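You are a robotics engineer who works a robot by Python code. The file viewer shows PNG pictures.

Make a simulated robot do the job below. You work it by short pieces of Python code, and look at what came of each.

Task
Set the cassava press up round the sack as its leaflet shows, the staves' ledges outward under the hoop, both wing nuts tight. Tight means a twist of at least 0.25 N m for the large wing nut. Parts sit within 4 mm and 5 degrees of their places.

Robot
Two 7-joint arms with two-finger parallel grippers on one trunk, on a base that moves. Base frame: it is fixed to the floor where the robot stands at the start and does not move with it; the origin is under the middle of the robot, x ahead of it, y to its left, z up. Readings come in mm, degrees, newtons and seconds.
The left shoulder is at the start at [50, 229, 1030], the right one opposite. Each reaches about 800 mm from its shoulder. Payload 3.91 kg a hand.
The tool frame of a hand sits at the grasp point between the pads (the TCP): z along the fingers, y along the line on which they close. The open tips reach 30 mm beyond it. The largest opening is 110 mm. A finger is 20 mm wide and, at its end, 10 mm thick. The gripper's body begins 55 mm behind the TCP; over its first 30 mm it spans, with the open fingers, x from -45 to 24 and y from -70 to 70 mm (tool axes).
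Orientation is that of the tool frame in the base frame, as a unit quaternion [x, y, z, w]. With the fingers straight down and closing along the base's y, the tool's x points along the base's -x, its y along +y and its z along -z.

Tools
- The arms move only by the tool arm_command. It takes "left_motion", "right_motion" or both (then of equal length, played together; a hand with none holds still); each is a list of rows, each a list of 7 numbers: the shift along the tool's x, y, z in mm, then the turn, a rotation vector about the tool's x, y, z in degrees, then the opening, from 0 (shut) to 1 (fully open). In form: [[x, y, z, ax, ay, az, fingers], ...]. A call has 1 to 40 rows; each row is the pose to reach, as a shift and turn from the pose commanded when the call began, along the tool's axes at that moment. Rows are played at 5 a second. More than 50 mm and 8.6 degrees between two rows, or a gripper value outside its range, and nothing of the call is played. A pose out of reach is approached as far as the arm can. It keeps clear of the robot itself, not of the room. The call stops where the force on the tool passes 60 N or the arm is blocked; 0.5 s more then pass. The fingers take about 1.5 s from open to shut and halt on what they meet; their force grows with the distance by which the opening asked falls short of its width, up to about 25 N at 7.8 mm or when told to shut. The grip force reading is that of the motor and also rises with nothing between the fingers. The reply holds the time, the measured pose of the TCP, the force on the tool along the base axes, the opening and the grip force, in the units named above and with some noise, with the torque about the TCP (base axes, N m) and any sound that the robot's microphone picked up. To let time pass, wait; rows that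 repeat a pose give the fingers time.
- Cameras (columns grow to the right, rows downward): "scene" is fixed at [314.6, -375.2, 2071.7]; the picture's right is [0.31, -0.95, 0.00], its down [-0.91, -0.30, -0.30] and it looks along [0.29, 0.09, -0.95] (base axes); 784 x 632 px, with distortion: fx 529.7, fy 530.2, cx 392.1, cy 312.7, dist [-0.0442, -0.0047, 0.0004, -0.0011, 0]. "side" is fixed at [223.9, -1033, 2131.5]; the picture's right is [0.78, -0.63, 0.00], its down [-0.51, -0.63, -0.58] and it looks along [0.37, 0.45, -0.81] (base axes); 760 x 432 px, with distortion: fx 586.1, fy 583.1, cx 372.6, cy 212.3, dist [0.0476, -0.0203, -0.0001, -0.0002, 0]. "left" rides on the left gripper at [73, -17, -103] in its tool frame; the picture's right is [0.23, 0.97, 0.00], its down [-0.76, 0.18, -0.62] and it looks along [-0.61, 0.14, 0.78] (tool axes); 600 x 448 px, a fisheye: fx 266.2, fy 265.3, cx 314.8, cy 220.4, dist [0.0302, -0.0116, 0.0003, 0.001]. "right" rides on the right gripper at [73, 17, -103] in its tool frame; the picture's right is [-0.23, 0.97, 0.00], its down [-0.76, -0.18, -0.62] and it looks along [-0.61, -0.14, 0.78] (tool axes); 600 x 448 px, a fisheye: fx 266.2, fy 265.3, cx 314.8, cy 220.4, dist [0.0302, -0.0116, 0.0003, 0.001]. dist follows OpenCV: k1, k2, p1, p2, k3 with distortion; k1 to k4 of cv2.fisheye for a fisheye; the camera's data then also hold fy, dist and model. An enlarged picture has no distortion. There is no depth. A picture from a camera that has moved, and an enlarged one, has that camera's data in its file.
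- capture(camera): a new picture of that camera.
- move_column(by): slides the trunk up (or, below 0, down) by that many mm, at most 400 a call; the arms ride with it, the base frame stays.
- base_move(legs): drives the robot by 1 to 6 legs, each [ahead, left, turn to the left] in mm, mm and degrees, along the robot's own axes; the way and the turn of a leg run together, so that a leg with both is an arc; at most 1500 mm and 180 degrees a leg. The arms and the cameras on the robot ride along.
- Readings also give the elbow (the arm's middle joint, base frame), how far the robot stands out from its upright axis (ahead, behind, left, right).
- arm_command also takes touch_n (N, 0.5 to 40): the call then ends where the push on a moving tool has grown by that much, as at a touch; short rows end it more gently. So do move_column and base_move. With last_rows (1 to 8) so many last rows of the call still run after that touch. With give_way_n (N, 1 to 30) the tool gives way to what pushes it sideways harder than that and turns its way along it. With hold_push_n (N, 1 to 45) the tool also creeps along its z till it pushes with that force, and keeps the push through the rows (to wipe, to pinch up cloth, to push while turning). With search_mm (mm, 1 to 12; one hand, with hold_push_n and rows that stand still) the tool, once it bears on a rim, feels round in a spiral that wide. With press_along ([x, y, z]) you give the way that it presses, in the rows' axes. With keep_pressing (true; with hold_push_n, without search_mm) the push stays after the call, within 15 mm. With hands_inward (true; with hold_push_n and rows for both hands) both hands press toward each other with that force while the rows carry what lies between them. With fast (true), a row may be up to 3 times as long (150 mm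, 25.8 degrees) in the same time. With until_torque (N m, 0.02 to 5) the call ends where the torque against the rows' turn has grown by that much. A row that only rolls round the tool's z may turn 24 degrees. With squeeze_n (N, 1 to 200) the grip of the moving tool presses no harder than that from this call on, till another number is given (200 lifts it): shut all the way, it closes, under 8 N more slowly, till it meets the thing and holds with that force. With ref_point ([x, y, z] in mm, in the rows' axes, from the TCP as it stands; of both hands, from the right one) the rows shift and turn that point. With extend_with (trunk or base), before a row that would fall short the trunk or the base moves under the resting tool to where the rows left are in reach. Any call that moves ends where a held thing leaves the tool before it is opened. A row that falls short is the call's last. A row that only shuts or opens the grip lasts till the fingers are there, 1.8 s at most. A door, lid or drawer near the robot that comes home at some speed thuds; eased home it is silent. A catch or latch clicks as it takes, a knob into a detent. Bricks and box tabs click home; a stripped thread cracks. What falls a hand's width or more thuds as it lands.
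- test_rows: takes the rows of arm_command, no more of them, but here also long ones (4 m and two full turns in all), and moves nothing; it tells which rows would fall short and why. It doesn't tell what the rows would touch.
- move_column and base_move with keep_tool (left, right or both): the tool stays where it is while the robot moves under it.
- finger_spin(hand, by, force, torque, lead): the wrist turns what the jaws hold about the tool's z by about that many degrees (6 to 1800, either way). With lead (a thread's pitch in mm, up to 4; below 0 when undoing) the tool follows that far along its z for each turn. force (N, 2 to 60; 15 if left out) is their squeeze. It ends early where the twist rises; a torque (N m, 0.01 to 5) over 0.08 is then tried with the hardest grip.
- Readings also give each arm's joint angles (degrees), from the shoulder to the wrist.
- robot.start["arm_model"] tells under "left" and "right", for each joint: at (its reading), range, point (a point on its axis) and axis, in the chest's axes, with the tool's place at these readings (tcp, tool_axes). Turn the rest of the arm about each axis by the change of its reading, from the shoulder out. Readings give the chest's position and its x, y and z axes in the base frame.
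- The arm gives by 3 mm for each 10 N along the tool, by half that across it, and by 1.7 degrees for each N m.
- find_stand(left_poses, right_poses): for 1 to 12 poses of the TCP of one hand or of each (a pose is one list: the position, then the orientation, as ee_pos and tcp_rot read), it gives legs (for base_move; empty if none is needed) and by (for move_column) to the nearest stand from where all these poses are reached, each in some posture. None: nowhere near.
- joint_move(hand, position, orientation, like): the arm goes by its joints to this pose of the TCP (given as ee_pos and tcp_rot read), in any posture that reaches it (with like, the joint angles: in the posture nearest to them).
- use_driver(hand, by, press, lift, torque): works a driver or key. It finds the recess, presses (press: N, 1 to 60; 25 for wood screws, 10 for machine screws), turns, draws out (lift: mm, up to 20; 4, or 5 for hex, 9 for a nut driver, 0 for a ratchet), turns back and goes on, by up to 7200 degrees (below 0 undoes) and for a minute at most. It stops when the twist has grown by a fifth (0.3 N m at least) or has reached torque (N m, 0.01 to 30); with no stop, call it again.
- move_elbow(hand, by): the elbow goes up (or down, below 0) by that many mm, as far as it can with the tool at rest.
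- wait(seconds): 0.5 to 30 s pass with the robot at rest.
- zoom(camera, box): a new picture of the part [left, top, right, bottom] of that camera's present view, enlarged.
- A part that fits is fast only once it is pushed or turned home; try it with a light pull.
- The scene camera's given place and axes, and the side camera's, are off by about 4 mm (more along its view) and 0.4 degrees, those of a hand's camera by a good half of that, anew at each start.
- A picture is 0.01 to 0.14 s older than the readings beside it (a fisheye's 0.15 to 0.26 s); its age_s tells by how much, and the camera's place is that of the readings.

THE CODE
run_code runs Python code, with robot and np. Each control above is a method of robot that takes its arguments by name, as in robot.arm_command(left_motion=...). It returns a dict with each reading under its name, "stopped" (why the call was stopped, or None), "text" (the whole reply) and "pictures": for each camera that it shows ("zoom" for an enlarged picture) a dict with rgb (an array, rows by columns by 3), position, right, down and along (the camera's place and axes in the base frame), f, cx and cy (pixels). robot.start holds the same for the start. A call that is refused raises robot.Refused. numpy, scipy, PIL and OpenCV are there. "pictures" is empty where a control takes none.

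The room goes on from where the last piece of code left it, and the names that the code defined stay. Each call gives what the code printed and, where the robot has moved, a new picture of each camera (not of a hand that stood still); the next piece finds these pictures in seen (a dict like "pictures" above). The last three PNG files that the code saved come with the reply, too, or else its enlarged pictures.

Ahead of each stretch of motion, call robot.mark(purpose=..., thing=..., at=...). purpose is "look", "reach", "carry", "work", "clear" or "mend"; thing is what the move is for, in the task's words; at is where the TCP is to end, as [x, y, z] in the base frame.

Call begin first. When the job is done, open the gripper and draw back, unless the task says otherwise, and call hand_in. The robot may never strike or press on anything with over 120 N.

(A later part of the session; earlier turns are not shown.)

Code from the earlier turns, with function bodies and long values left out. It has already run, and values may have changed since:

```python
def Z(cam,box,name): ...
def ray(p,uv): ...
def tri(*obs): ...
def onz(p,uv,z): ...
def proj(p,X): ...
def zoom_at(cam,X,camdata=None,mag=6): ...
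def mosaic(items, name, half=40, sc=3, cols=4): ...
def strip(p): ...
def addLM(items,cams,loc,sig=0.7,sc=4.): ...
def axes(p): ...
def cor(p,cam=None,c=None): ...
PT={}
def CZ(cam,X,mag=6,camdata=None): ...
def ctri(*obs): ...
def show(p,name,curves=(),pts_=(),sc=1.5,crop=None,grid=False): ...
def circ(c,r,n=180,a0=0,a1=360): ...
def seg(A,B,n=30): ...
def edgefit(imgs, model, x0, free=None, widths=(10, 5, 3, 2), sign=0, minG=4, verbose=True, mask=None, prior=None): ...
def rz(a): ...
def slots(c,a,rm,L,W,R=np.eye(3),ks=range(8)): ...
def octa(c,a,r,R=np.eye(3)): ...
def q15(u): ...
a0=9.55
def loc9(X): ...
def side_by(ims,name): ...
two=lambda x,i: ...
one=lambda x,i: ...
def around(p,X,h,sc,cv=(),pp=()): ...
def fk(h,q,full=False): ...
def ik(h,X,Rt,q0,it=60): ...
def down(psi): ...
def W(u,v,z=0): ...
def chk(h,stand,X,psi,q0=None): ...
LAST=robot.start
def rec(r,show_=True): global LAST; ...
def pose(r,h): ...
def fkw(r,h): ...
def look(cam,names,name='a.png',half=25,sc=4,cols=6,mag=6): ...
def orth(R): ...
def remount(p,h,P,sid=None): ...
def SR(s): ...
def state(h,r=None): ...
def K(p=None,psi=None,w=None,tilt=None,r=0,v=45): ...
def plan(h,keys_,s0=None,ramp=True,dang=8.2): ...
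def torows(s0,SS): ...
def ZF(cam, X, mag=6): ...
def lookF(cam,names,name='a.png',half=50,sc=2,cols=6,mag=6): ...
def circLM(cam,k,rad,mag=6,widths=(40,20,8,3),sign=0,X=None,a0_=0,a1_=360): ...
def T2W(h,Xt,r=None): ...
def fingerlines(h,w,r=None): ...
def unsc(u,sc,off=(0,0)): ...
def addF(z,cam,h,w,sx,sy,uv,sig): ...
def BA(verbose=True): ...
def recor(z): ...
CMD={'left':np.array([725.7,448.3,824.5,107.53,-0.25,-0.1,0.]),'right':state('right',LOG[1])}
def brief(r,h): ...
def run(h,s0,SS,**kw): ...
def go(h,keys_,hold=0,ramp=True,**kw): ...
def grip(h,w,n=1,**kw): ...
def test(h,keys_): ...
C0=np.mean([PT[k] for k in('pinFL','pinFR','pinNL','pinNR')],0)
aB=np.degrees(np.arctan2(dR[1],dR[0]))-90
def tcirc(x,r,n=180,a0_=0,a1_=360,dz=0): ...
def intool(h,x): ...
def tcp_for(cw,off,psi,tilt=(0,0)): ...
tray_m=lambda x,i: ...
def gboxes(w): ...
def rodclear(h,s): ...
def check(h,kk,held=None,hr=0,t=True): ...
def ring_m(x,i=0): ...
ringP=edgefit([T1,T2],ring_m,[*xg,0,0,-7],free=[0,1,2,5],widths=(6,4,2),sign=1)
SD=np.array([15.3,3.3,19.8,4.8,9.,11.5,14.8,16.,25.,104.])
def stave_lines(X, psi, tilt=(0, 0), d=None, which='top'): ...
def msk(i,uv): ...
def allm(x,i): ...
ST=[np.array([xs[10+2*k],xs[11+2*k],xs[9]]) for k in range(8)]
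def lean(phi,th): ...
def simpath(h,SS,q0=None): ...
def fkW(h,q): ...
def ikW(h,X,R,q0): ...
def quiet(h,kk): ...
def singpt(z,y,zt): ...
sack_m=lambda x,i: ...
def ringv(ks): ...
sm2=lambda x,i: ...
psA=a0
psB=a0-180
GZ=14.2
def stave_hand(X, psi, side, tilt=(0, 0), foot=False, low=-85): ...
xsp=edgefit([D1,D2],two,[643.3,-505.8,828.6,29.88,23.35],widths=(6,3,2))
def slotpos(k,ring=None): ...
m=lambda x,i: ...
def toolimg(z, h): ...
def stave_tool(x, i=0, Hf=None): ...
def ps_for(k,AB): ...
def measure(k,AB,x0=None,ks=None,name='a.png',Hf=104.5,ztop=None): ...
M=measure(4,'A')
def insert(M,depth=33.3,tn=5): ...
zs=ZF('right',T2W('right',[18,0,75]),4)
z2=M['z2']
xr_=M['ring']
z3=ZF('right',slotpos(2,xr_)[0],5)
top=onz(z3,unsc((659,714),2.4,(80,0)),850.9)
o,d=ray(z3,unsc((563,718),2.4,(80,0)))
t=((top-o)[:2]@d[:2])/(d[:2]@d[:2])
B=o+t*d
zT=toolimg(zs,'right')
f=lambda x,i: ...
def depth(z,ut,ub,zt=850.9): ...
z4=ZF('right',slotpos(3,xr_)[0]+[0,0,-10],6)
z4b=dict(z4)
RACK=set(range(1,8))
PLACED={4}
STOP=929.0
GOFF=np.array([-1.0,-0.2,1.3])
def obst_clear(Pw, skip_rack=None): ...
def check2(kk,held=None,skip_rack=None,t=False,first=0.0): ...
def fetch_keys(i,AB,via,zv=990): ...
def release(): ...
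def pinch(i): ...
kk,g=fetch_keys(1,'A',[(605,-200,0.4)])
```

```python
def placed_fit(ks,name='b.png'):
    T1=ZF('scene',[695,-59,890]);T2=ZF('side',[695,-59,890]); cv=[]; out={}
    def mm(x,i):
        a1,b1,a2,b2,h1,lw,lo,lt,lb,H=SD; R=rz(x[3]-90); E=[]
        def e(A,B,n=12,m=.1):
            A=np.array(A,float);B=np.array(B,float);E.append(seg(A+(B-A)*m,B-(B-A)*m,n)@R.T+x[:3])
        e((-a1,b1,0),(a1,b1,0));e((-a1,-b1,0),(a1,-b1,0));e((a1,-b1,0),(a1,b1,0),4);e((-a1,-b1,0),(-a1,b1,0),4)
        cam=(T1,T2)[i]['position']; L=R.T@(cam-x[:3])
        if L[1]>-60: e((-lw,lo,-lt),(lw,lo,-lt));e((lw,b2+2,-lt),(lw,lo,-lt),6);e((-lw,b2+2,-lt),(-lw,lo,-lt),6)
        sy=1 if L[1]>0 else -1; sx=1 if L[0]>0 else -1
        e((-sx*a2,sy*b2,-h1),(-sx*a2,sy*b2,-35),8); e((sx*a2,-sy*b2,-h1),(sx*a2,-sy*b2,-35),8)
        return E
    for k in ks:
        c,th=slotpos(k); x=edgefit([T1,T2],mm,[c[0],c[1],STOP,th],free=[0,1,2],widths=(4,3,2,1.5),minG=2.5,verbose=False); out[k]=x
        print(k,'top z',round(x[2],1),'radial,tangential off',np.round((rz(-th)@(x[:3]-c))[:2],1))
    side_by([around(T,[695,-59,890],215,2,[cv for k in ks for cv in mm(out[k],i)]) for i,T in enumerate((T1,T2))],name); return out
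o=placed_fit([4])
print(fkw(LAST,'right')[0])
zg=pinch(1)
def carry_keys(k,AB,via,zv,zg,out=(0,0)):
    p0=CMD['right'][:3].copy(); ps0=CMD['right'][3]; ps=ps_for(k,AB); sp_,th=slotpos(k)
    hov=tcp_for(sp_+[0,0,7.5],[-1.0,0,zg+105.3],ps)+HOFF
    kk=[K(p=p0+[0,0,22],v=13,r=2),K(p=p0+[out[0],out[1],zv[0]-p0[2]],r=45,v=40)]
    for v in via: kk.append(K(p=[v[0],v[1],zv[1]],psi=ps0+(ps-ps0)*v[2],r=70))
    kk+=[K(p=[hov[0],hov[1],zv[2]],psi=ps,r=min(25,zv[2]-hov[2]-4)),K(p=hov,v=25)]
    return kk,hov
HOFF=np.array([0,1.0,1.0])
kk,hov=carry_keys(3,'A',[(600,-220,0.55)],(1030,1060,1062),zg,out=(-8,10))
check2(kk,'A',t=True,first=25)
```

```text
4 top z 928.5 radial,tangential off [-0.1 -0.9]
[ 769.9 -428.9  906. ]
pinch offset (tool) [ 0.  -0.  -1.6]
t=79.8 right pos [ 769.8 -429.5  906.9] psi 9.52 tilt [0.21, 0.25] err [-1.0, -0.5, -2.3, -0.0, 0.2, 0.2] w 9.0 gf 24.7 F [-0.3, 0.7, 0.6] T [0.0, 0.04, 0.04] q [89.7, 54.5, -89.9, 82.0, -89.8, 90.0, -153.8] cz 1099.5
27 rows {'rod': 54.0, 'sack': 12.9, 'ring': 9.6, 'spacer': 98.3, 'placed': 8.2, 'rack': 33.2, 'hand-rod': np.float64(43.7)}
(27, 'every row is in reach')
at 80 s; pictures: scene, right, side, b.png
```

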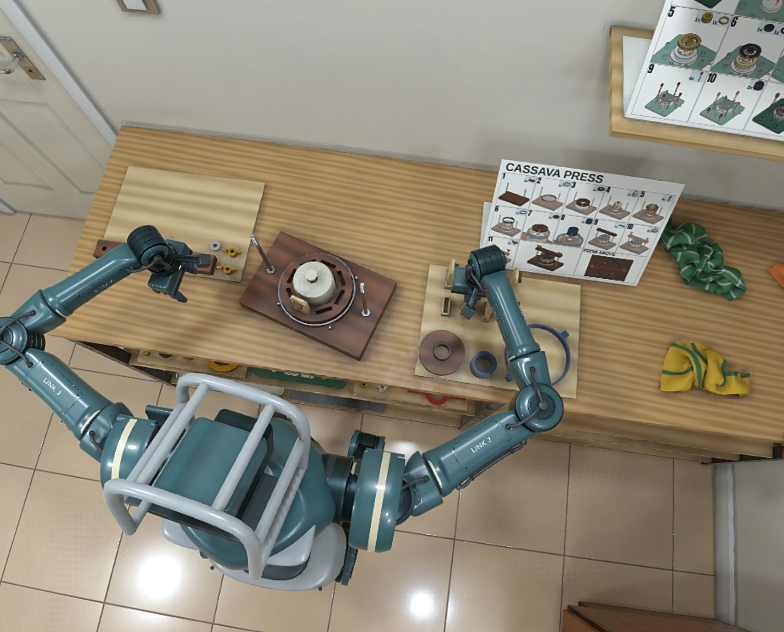

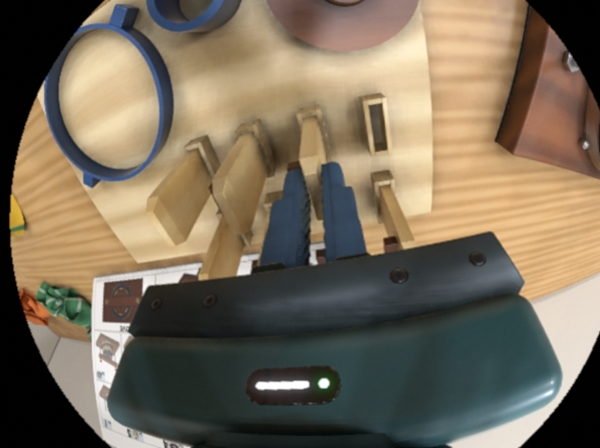

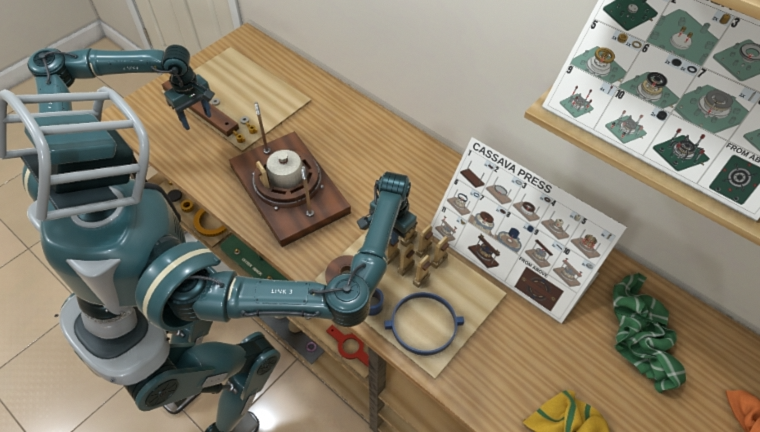

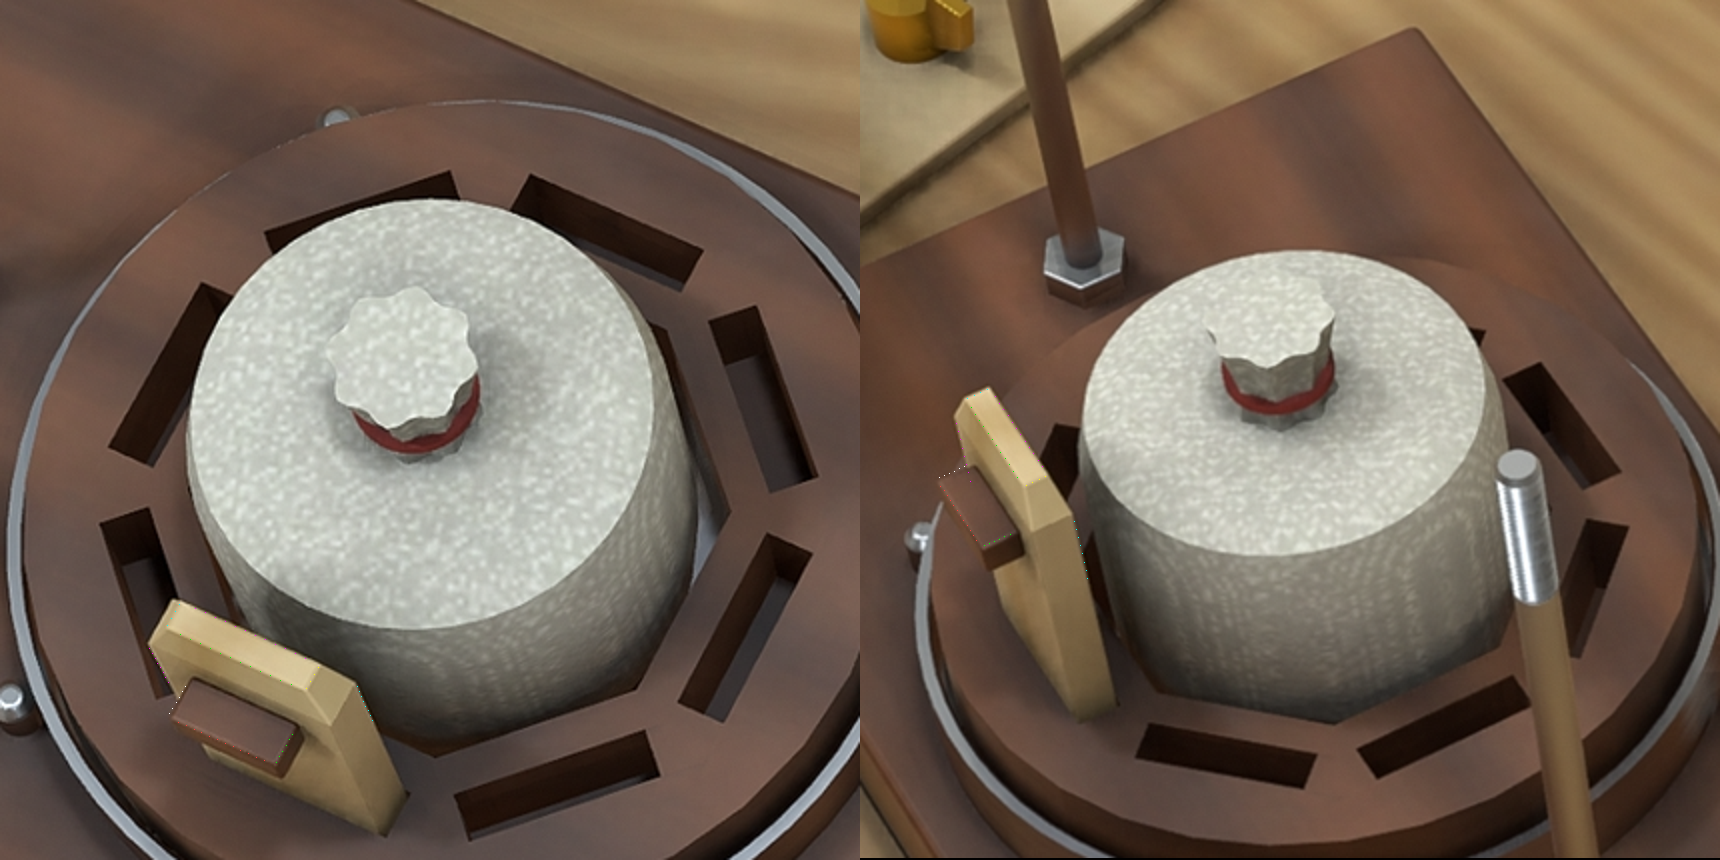

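```python
STOP=928.5
robot.mark(purpose='carry',thing='stave',at=(hov-[0,0,36]).tolist())
r=go('right',kk,hold=2)
M=measure(3,'A',ztop=zg)
```

```text
t=85.7 right pos [655.4  -6.6 977.4] psi -141.93 tilt [0.4, 0.26] err [-0.1, -0.7, -2.2, 0.1, 0.4, 0.3] w 8.9 gf 24.7 F [-0.2, -0.9, -0.5] T [0.01, 0.03, 0.02] q [105.6, -3.8, -99.2, 67.9, -71.4, 86.5, 40.1] cz 1099.9
fit [-2.13, 0.04, 14.81, -3.29, -0.62, 104.5] n 118 inl 0.86 med 0.27
fit [694.6, -58.92, 850.94, 0.0, 0.0, -7.15] n 73 inl 0.95 med 0.24
to slot: world [2.31, 0.39, -6.35] tool [2.06, 1.17, 6.34] dpsi -0.22 lean(deg, world) [-0.98, 0.29]
at 86 s; pictures: scene, right, side, a.png
```

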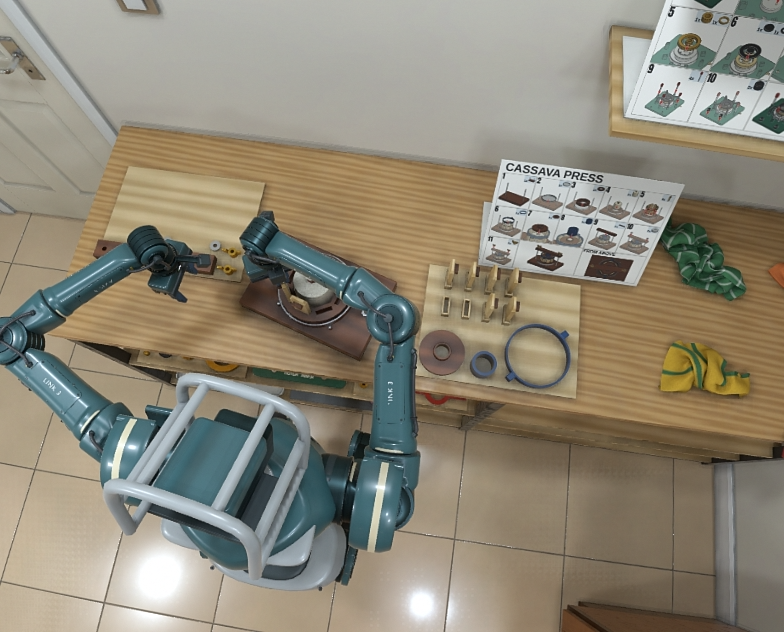

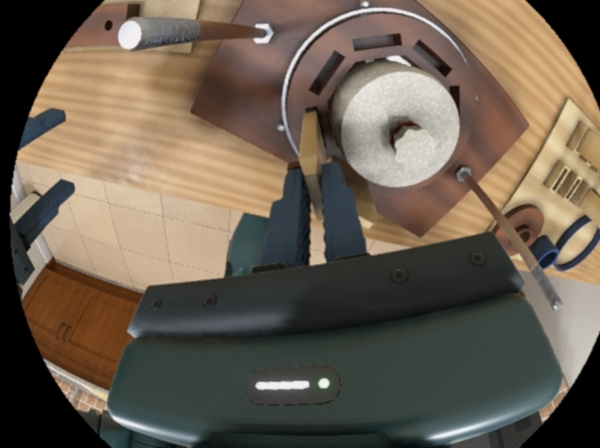

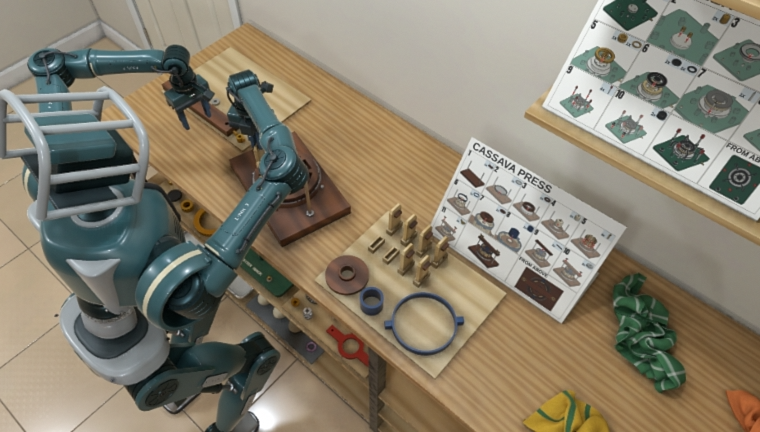

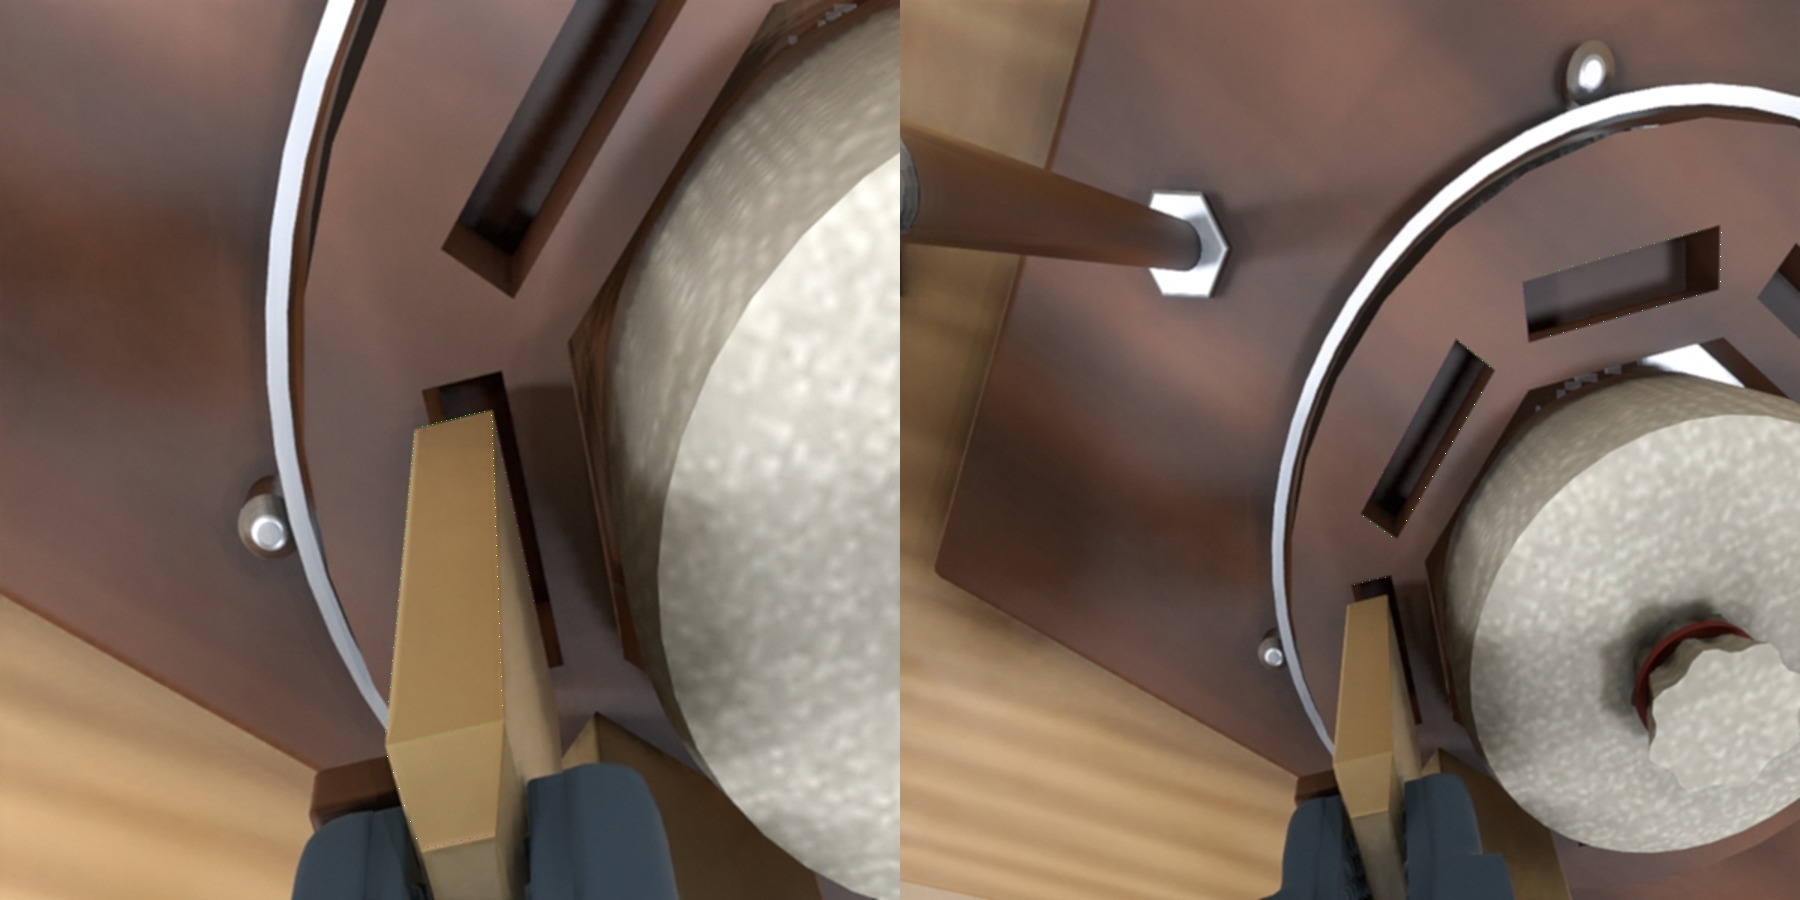

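```python
r=insert(M,depth=28.4,tn=6)
zs=ZF('right',T2W('right',[18,0,75]),4); show(zs,'a.png',sc=1.0)
```

```text
t=88.6 right pos [658.2  -3.9 945. ] psi -142.44 tilt [0.18, 0.18] err [0.4, 1.6, 0.2, -0.2, 0.2, 0.2] w 8.9 gf 24.6 F [-0.4, -0.7, -1.2] T [0.02, -0.01, 0.03] q [102.5, -4.1, -101.2, 68.1, -73.5, 83.5, 40.7] cz 1099.9
sunk into the slot by 26.1
at 89 s; pictures: scene, right, side, a.png
```

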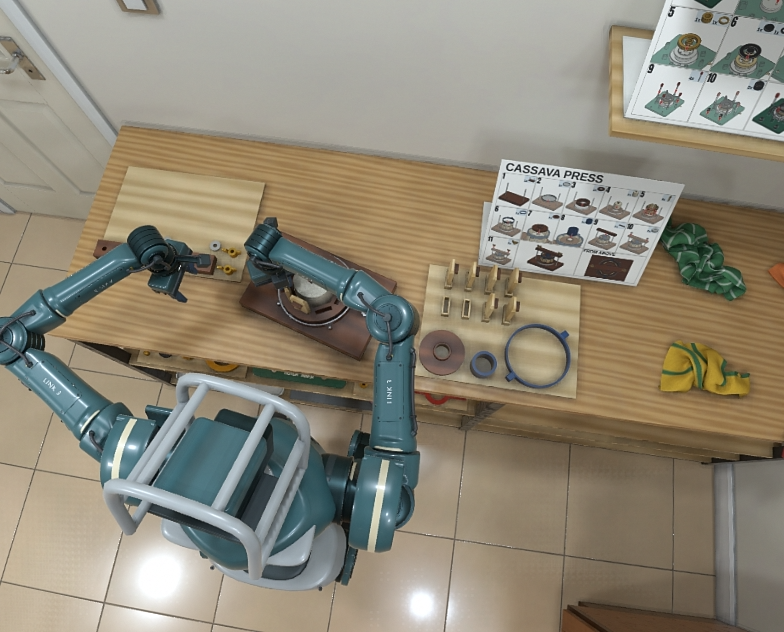

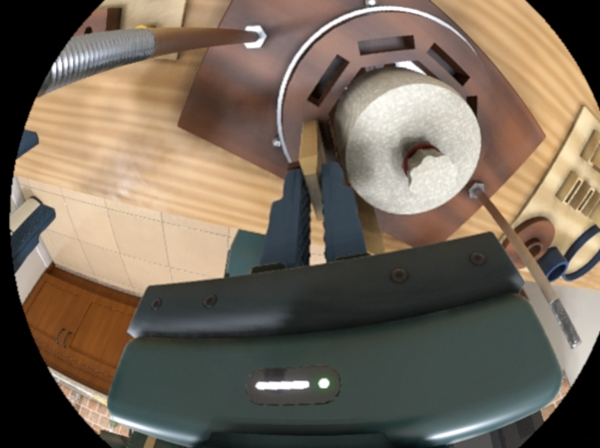

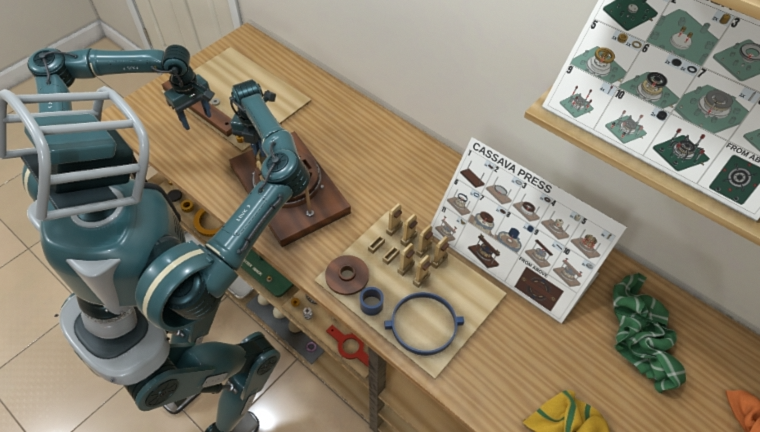

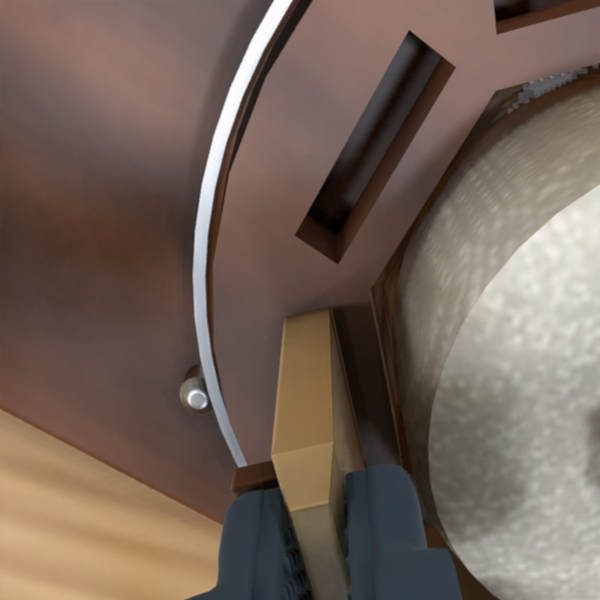

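```python
PLACED.add(3)
def est(h='right'):
    p,R=pose(LAST,h); return 0.6*p+0.4*fkw(LAST,h)[0]
def pinch(i):
    p,R=pose(LAST,'right'); p=est(); tg=ST[i]+[-0.7,-0.3,GZ]; d=tg-p; dt=R.T@d; print('pinch offset (tool)',dt); dt[0]=0
    s0=CMD['right'].copy(); s2=s0.copy(); s2[6]=0; dz=0
    if np.abs(dt).max()>1.5:
        s1=s0.copy(); s1[:3]+=R@dt*0.8; s1[6]=16/110; s2[:3]=s1[:3]; SS=[s1,s2,s2]; dz=s1[2]-s0[2]
    else: SS=[s2,s2]
    r=run('right',s0,np.array(SS)); RACK.discard(i)
    return (est()[2]+p[2]+dz)/2-ST[i][2]
GOFF=np.array([-0.5,0,1.7])
kk,g=fetch_keys(2,'B',[(755,-170,0.4)],zv=995)
check2(kk,skip_rack=2,first=25,t=True)
r=release()
robot.mark(purpose='reach',thing='stave',at=g.tolist())
r=go('right',kk)
o=placed_fit([4,3])
```

```text
17 rows {'rod': 52.8, 'sack': 33.7, 'ring': 94.9, 'spacer': 110.7, 'placed': 17.4, 'rack': 26.4, 'hand-rod': np.float64(40.4)}
(17, 'every row is in reach')
t=89.2 right pos [658.3  -4.  944.9] psi -142.44 tilt [0.18, 0.18] err [0.5, 1.5, 0.1, -0.2, 0.2, 0.2] w 18.9 gf 0.0 F [0.6, -0.1, -0.9] T [-0.01, 0.0, 0.03] q [102.5, -4.1, -101.3, 68.1, -73.5, 83.4, 40.7] cz 1099.9
t=93.0 right pos [ 779.6 -479.3  905.3] psi -170.71 tilt [0.0, 0.0] err [-0.3, 0.7, -2.7, -0.3, 0.0, 0.0] w 18.9 gf 0.1 F [0.3, 0.2, -0.2] T [0.02, -0.02, 0.02] q [102.7, 56.3, -110.6, 77.1, -80.9, 81.9, 17.9] cz 1100.2
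4 top z 928.0 radial,tangential off [-0.7 -2.3]
3 top z 929.3 radial,tangential off [ 0.6 -1.9]
at 93 s; pictures: scene, right, side, b.png
```

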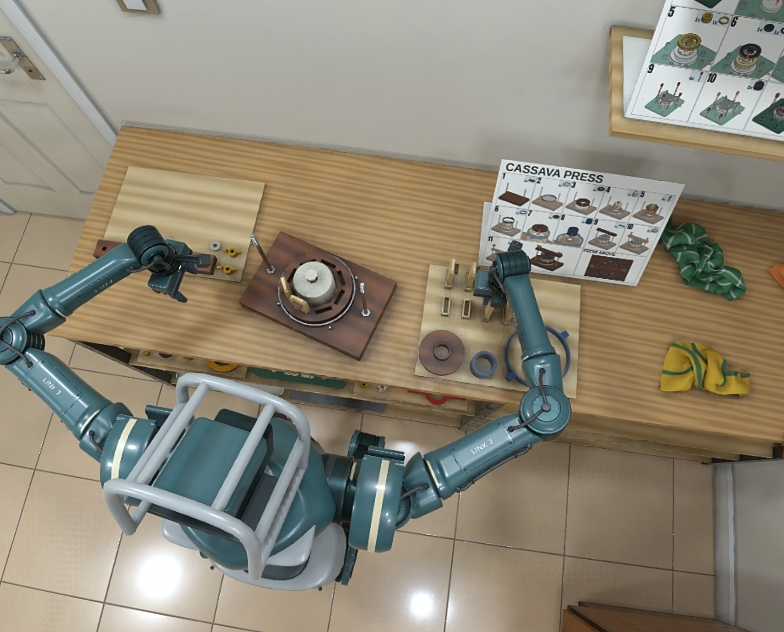

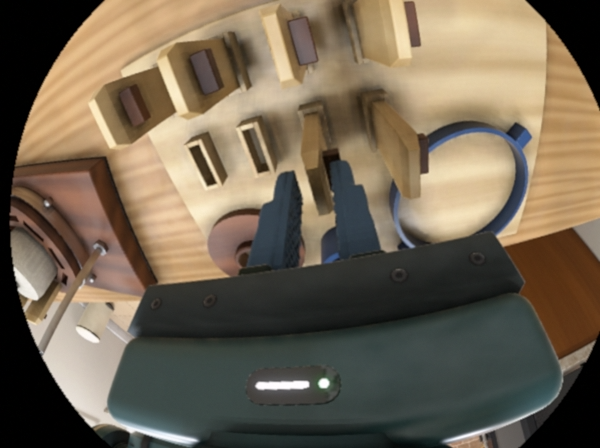

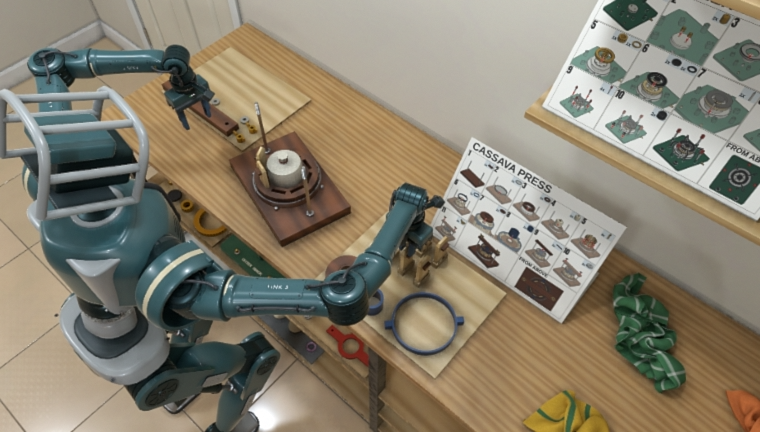

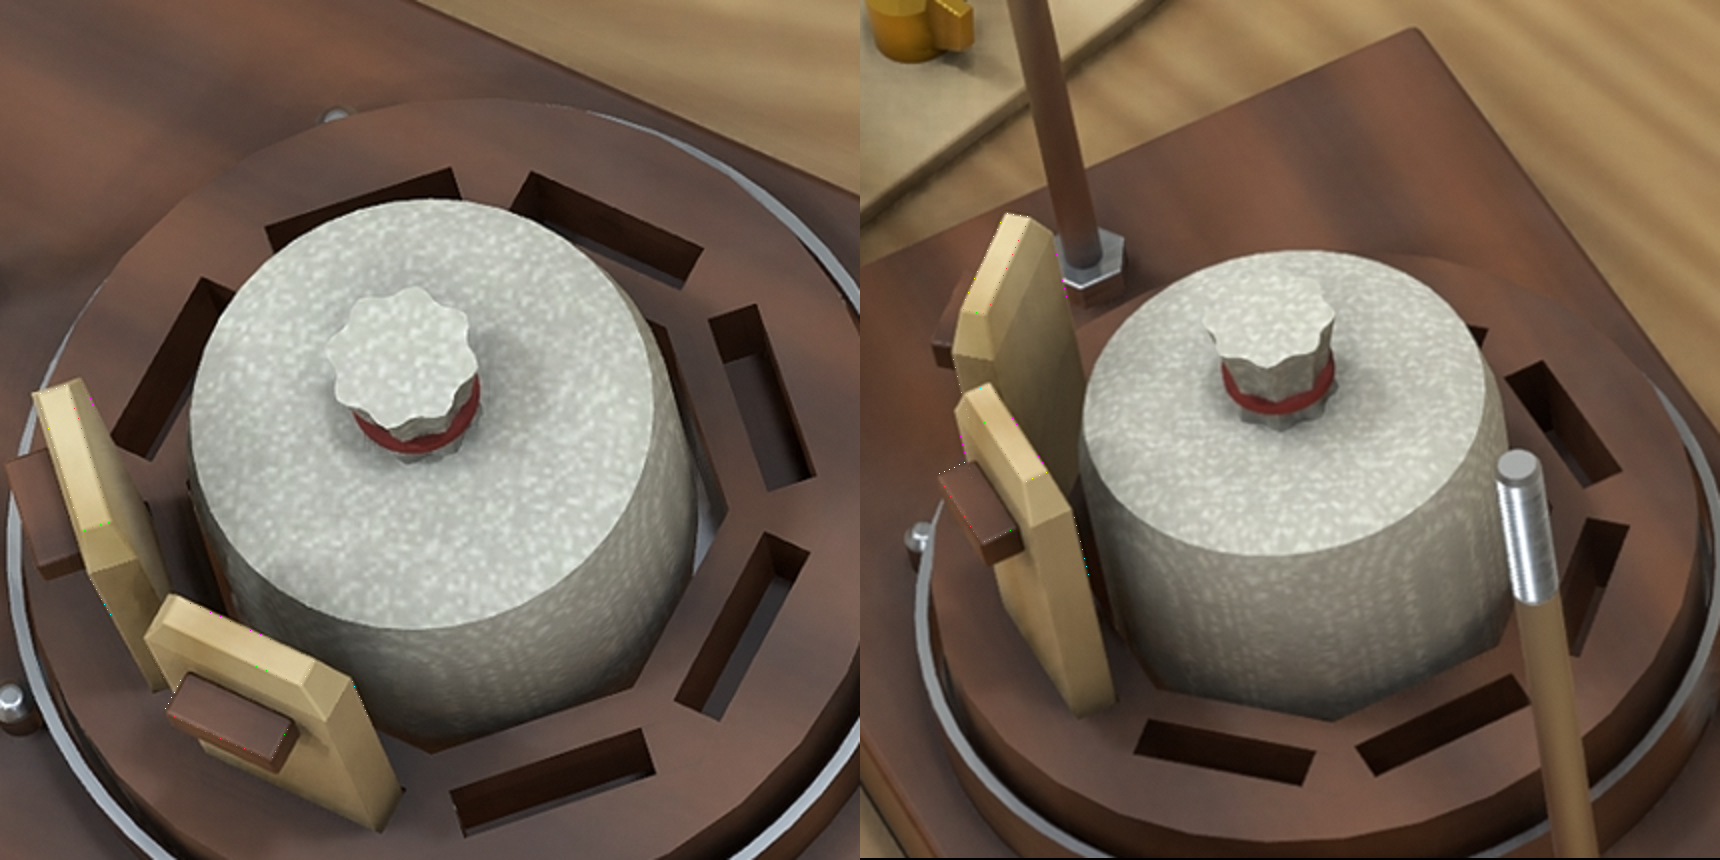

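```python
def ring_refit(ks):
    global ringP
    T1=ZF('scene',[695,-59,870]);T2=ZF('side',[695,-59,870])
    ringP=edgefit([T1,T2],lambda x,i:slots(x[:3],x[5],65.85,40.78,10.61,np.eye(3),ks[i]),ringP,free=[0,1,5],widths=(5,3,2),sign=1)
    print('ring off board centre',ringP[:2]-C0[:2],'yaw',round(ringP[5]-aB,2))
ring_refit([[0,5,6,7],[5,6,7]])
zg=pinch(2); print(zg)
HOFF=np.array([0,0.5,1.0])
kk,hov=carry_keys(2,'B',[(765,-200,0.55)],(1025,1050,1060),zg,out=(-8,10))
check2(kk,'B',t=True,first=25)
```

```text
fit [695.84, -58.82, 850.94, 0.0, 0.0, -7.55] n 228 inl 0.98 med 0.24
ring off board centre [0.1 1.4] yaw -0.24
pinch offset (tool) [-0.2  1.3 -0.9]
t=93.7 right pos [ 779.6 -479.2  905.4] psi -170.71 tilt [0.0, 0.0] err [-0.3, 0.8, -2.6, -0.3, 0.0, 0.0] w 9.0 gf 24.5 F [-0.5, 0.8, -0.4] T [0.01, -0.03, 0.0] q [102.7, 56.3, -110.6, 77.1, -80.8, 81.9, 17.9] cz 1100.2
13.378844575521384
28 rows {'rod': 48.4, 'sack': 8.2, 'ring': 8.1, 'spacer': 87.6, 'placed': 8.9, 'rack': 33.3, 'hand-rod': np.float64(15.2)}
(28, 'every row is in reach')
at 94 s; pictures: scene, right, side, 311_zoom.png, 312_zoom.png
```

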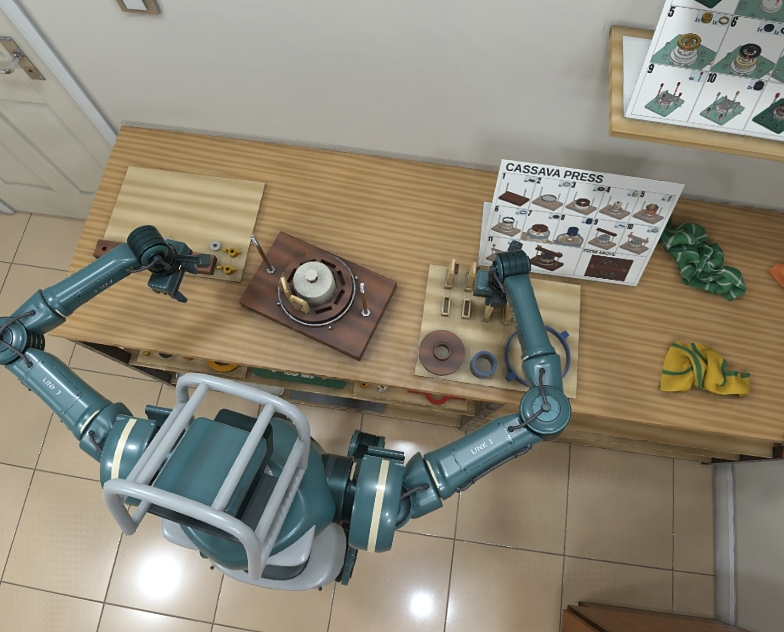

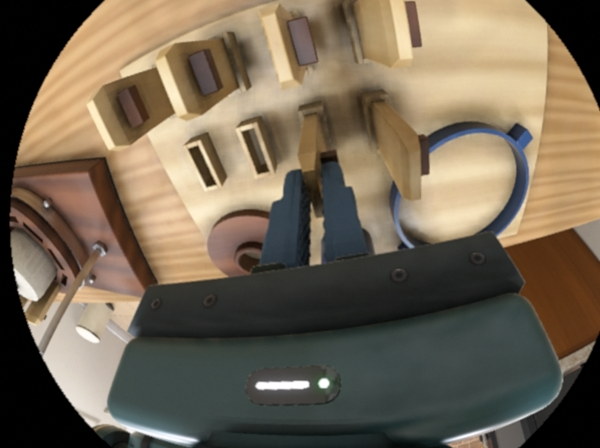

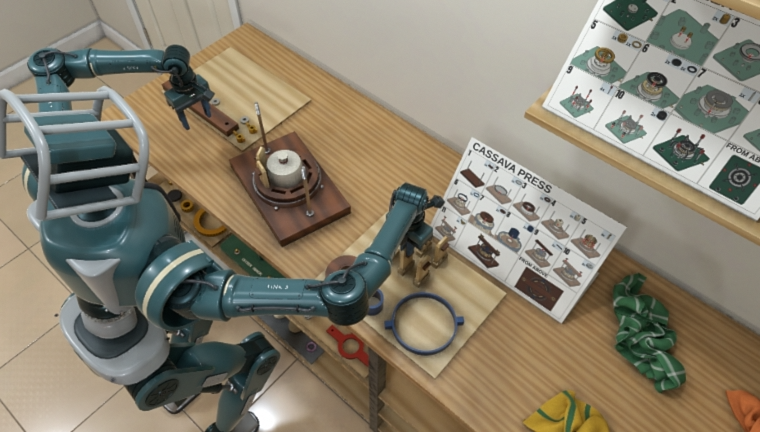

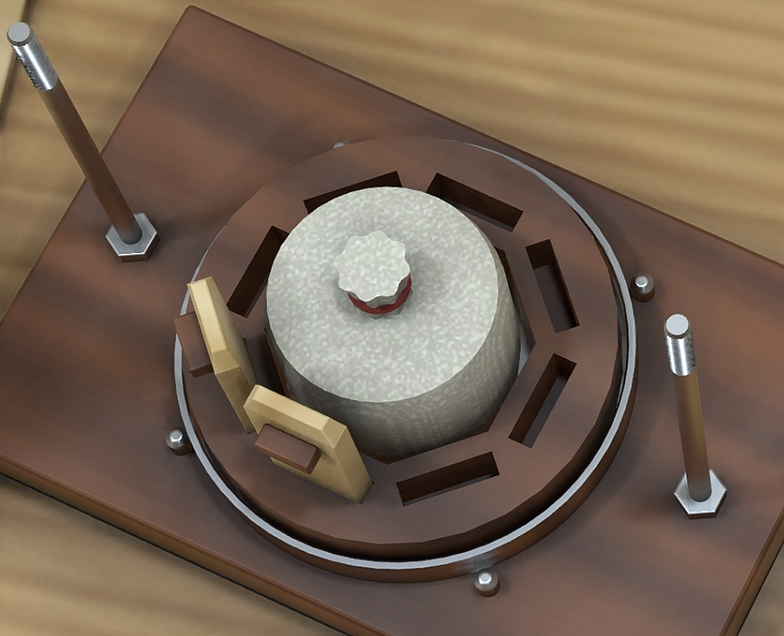

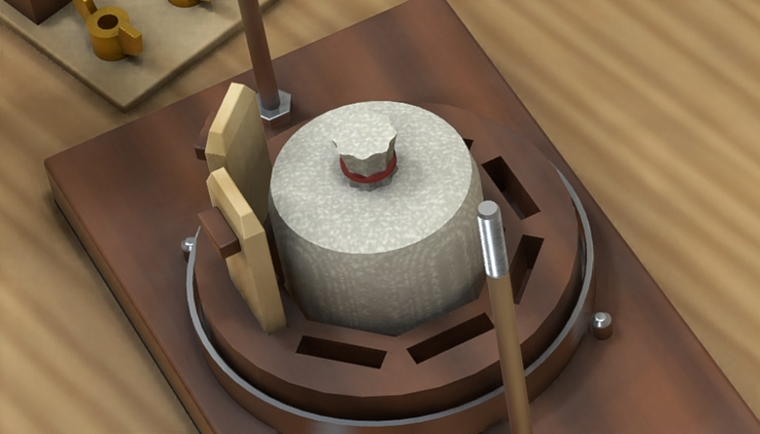

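```python
robot.mark(purpose='carry',thing='stave',at=(hov-[0,0,36]).tolist())
r=go('right',kk,hold=2)
z1=ZF('right',T2W('right',[18,0,85]),5); z2=ZF('right',T2W('right',[0,-30,125]),2.6)
zT=toolimg(z1,'right')
xt_=edgefit([zT],stave_tool,[-0.5,0.1,zg,-1,0.1,104.5],free=[0,1,3,4],widths=(14,8,4,2),minG=2)
side_by([show(zT,None,stave_tool(xt_),sc=1.5),show(z2,None,ring_m(ringP),sc=1.5)],'a.png')
```

```text
t=99.8 right pos [705.    9.7 977.8] psi -7.80 tilt [0.1, -0.24] err [1.5, 2.6, -0.3, -0.2, 0.1, -0.2] w 9.0 gf 24.8 F [0.6, 0.1, 0.1] T [0.0, 0.01, 0.01] q [100.1, -10.4, -93.4, 48.9, -79.3, 92.3, -104.6] cz 1100.3
fit [0.69, -0.17, 13.38, -0.26, 1.17, 104.5] n 118 inl 0.87 med 0.26
at 100 s; pictures: scene, right, side, a.png
```

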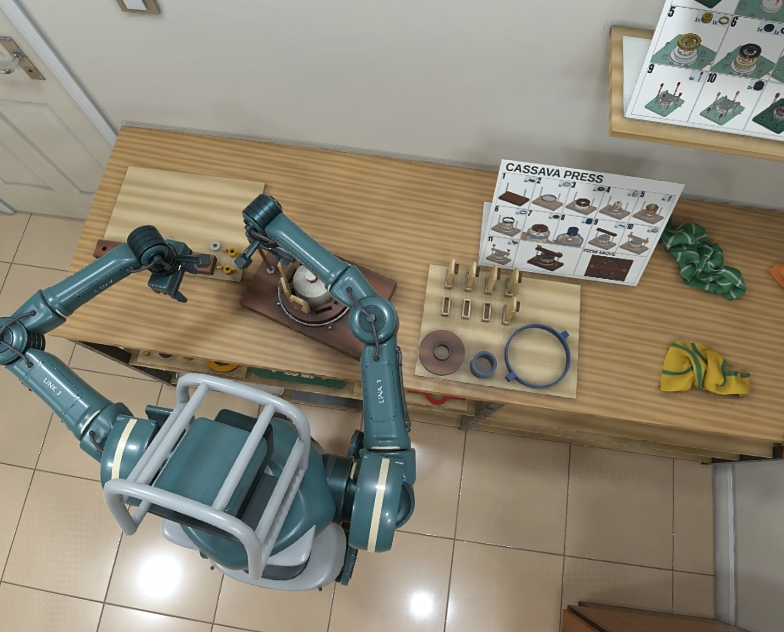

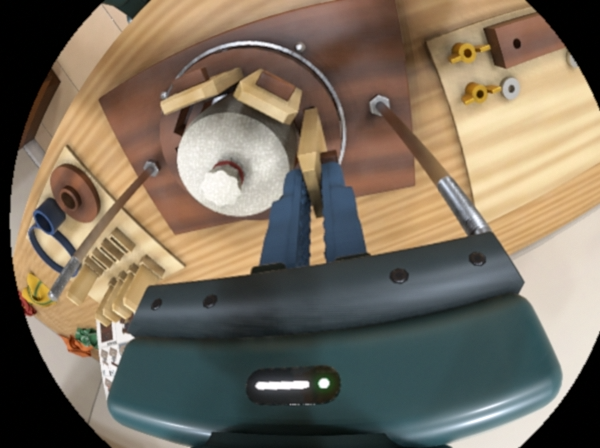

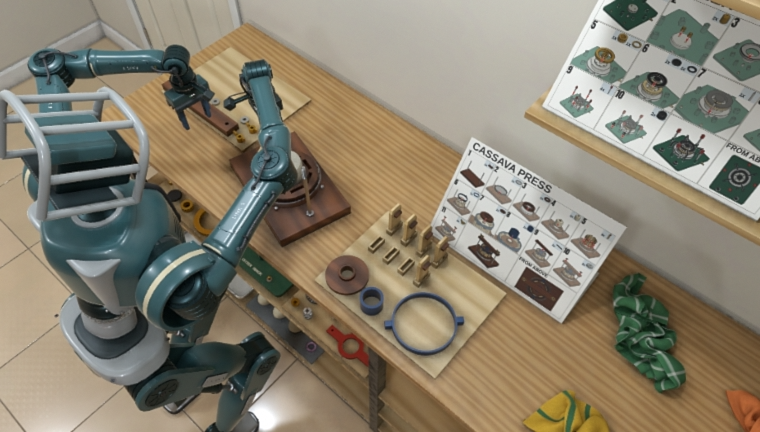

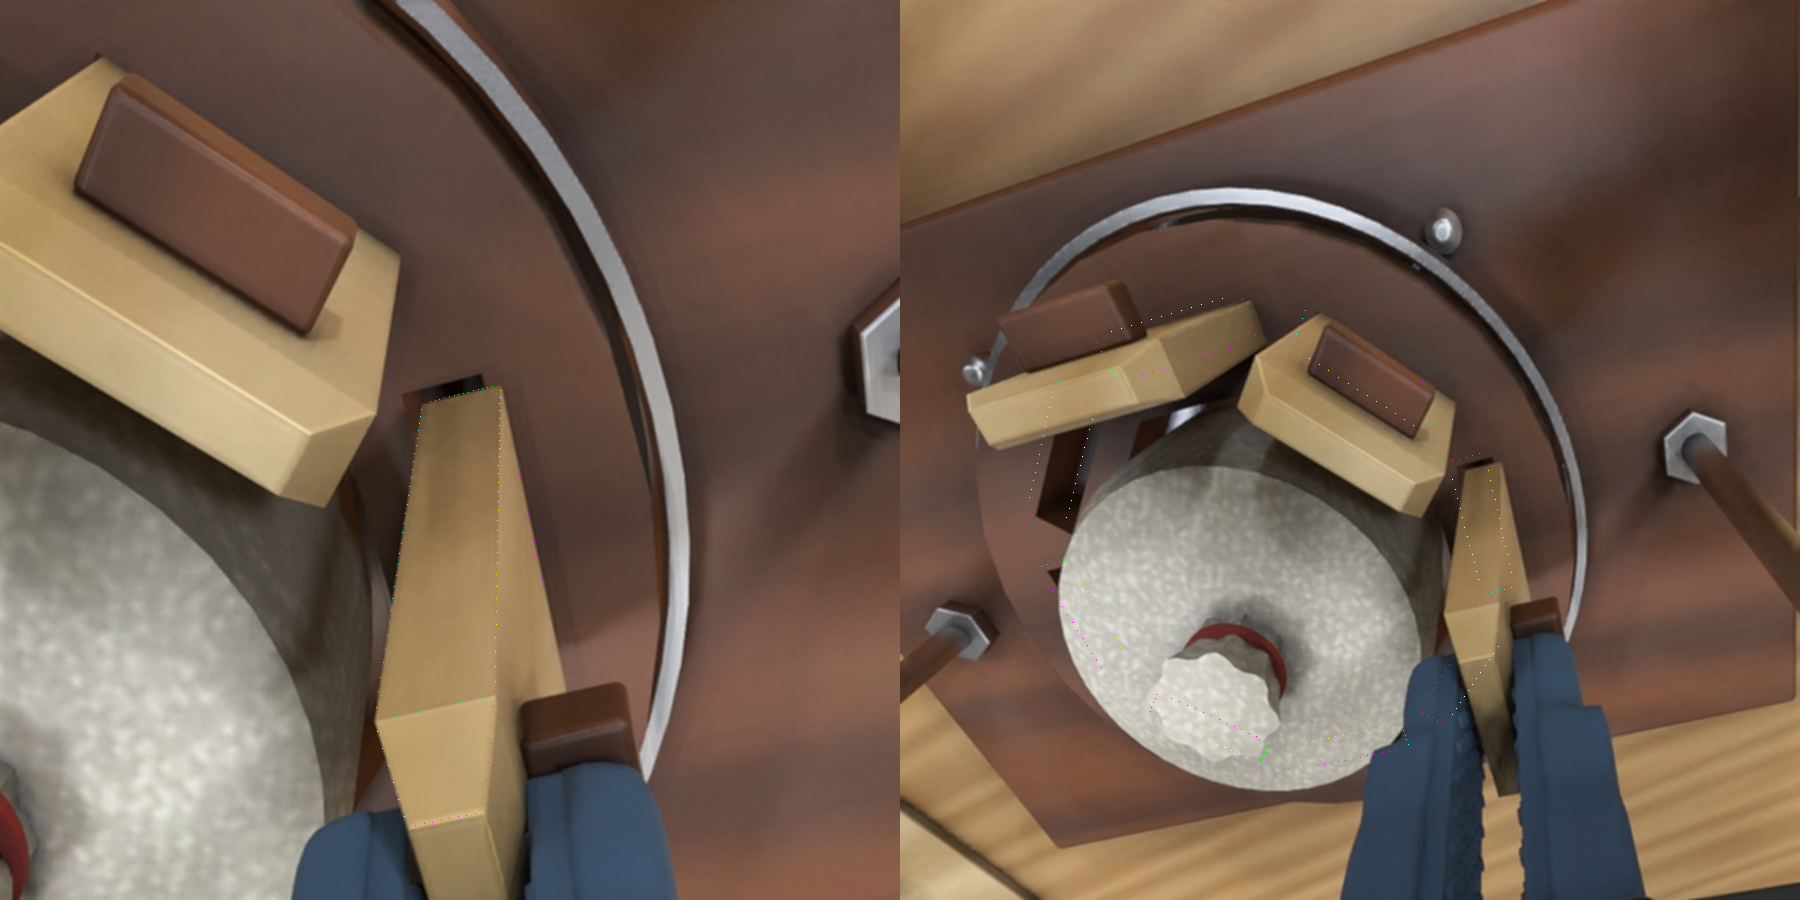

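```python
def measure2(k,AB,z1,xt_,c_in,c_out,name='a.png'):
    p,R=pose(LAST,'right'); th=ringP[5]+45*k; sg=1 if AB=='B' else -1
    A_=onz(z1,unsc(c_in,1.5),850.94);B_=onz(z1,unsc(c_out,1.5),850.94); print('slot end width',round(np.linalg.norm(A_-B_),2))
    sp_=(A_+B_)/2-rz(th)@[0,sg*20.39,0]
    xr_=ringP.copy(); xr_[:2]+=(sp_-slotpos(k)[0])[:2]
    foot=p+R@np.array([xt_[3],xt_[4],xt_[2]+105.3]); dw=sp_-foot; s=state('right')
    dpsi=(th-sg*90-s[3]+180)%360-180; axw=R@np.array([xt_[3]-xt_[0],xt_[4]-xt_[1],104.5])/104.5
    print('ring in hand frame',xr_[:2]-ringP[:2],'to slot: world',np.round(dw,2).tolist(),'tool',np.round(R.T@dw,2).tolist(),'dpsi',round(dpsi,2),'lean',np.round(np.degrees(axw[:2]),2).tolist())
    u,v=proj(z1,(A_+B_)/2)[0]; zb=dict(z1); zb['rgb']=np.clip((z1['rgb']/255.)**0.7*255,0,255).astype(np.uint8)
    show(zb,name,ring_m(xr_),sc=4,crop=(u-80,v-60,u+80,v+100))
    return dict(xt=xt_,ring=xr_,dw=dw,dpsi=dpsi,axw=axw,z1=z1)
M=measure2(2,'B',z1,xt_,(402,395),(482,375))
```

```text
slot end width 10.68
ring in hand frame [2.  1.8] to slot: world [0.59, -2.8, -8.19] tool [-0.93, -2.71, 8.18] dpsi 0.24 lean [0.85, 0.75]
at 100 s; pictures: a.png
```

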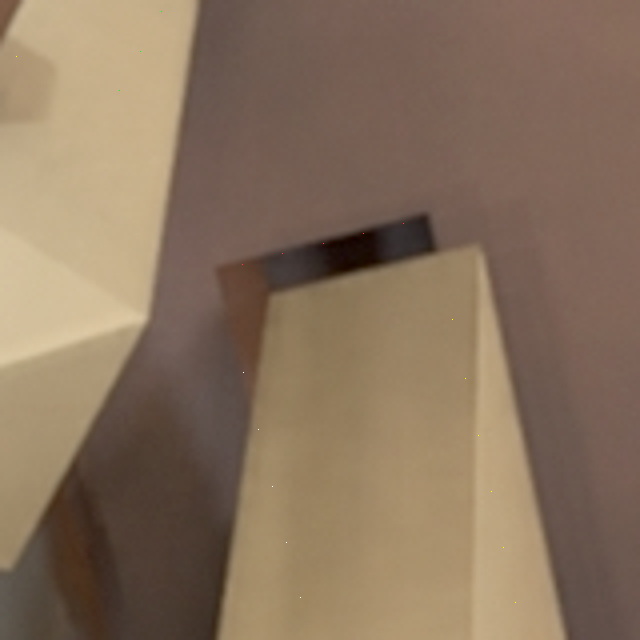

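```python
def zbias():
    p,R=pose(LAST,'right'); zt=0.4*p[2]+0.3*fkw(LAST,'right')[0][2]+0.3*(CMD['right'][2]-1.3); return zt-p[2]
def adj(M):
    dz=zbias(); p,R=pose(LAST,'right'); ax=R.T@M['dw']
    # the ring's plane lies -dz higher in the reading's frame: slide the slot along the line of sight
    los=np.array([20.4+M['xt'][3]+ax[0]-72.6,M['xt'][4]+ax[1]-16.3,M['xt'][2]+105.3+ax[2]+103.7]); los/=los[2]
    M2=dict(M); M2['dw']=M['dw']+R@(los*dz); print('zbias',round(dz,2),'dw',np.round(M2['dw'],2).tolist()); return M2
r=insert(adj(M),depth=29.2,tn=6)
zs=ZF('right',T2W('right',[18,0,75]),4); show(zs,'a.png',sc=1.0)
```

```text
zbias 0.23 dw [0.64, -2.82, -8.41]
t=102.4 right pos [703.8   5.9 943. ] psi -7.45 tilt [0.23, -0.01] err [-0.3, 1.6, 2.5, -0.1, 0.2, -0.0] w 9.0 gf 25.0 F [1.3, -0.2, 4.3] T [0.05, -0.07, 0.02] q [96.7, -9.3, -95.0, 51.0, -80.9, 89.2, -104.3] cz 1100.4
sunk into the slot by 26.4
at 102 s; pictures: scene, right, side, a.png
```

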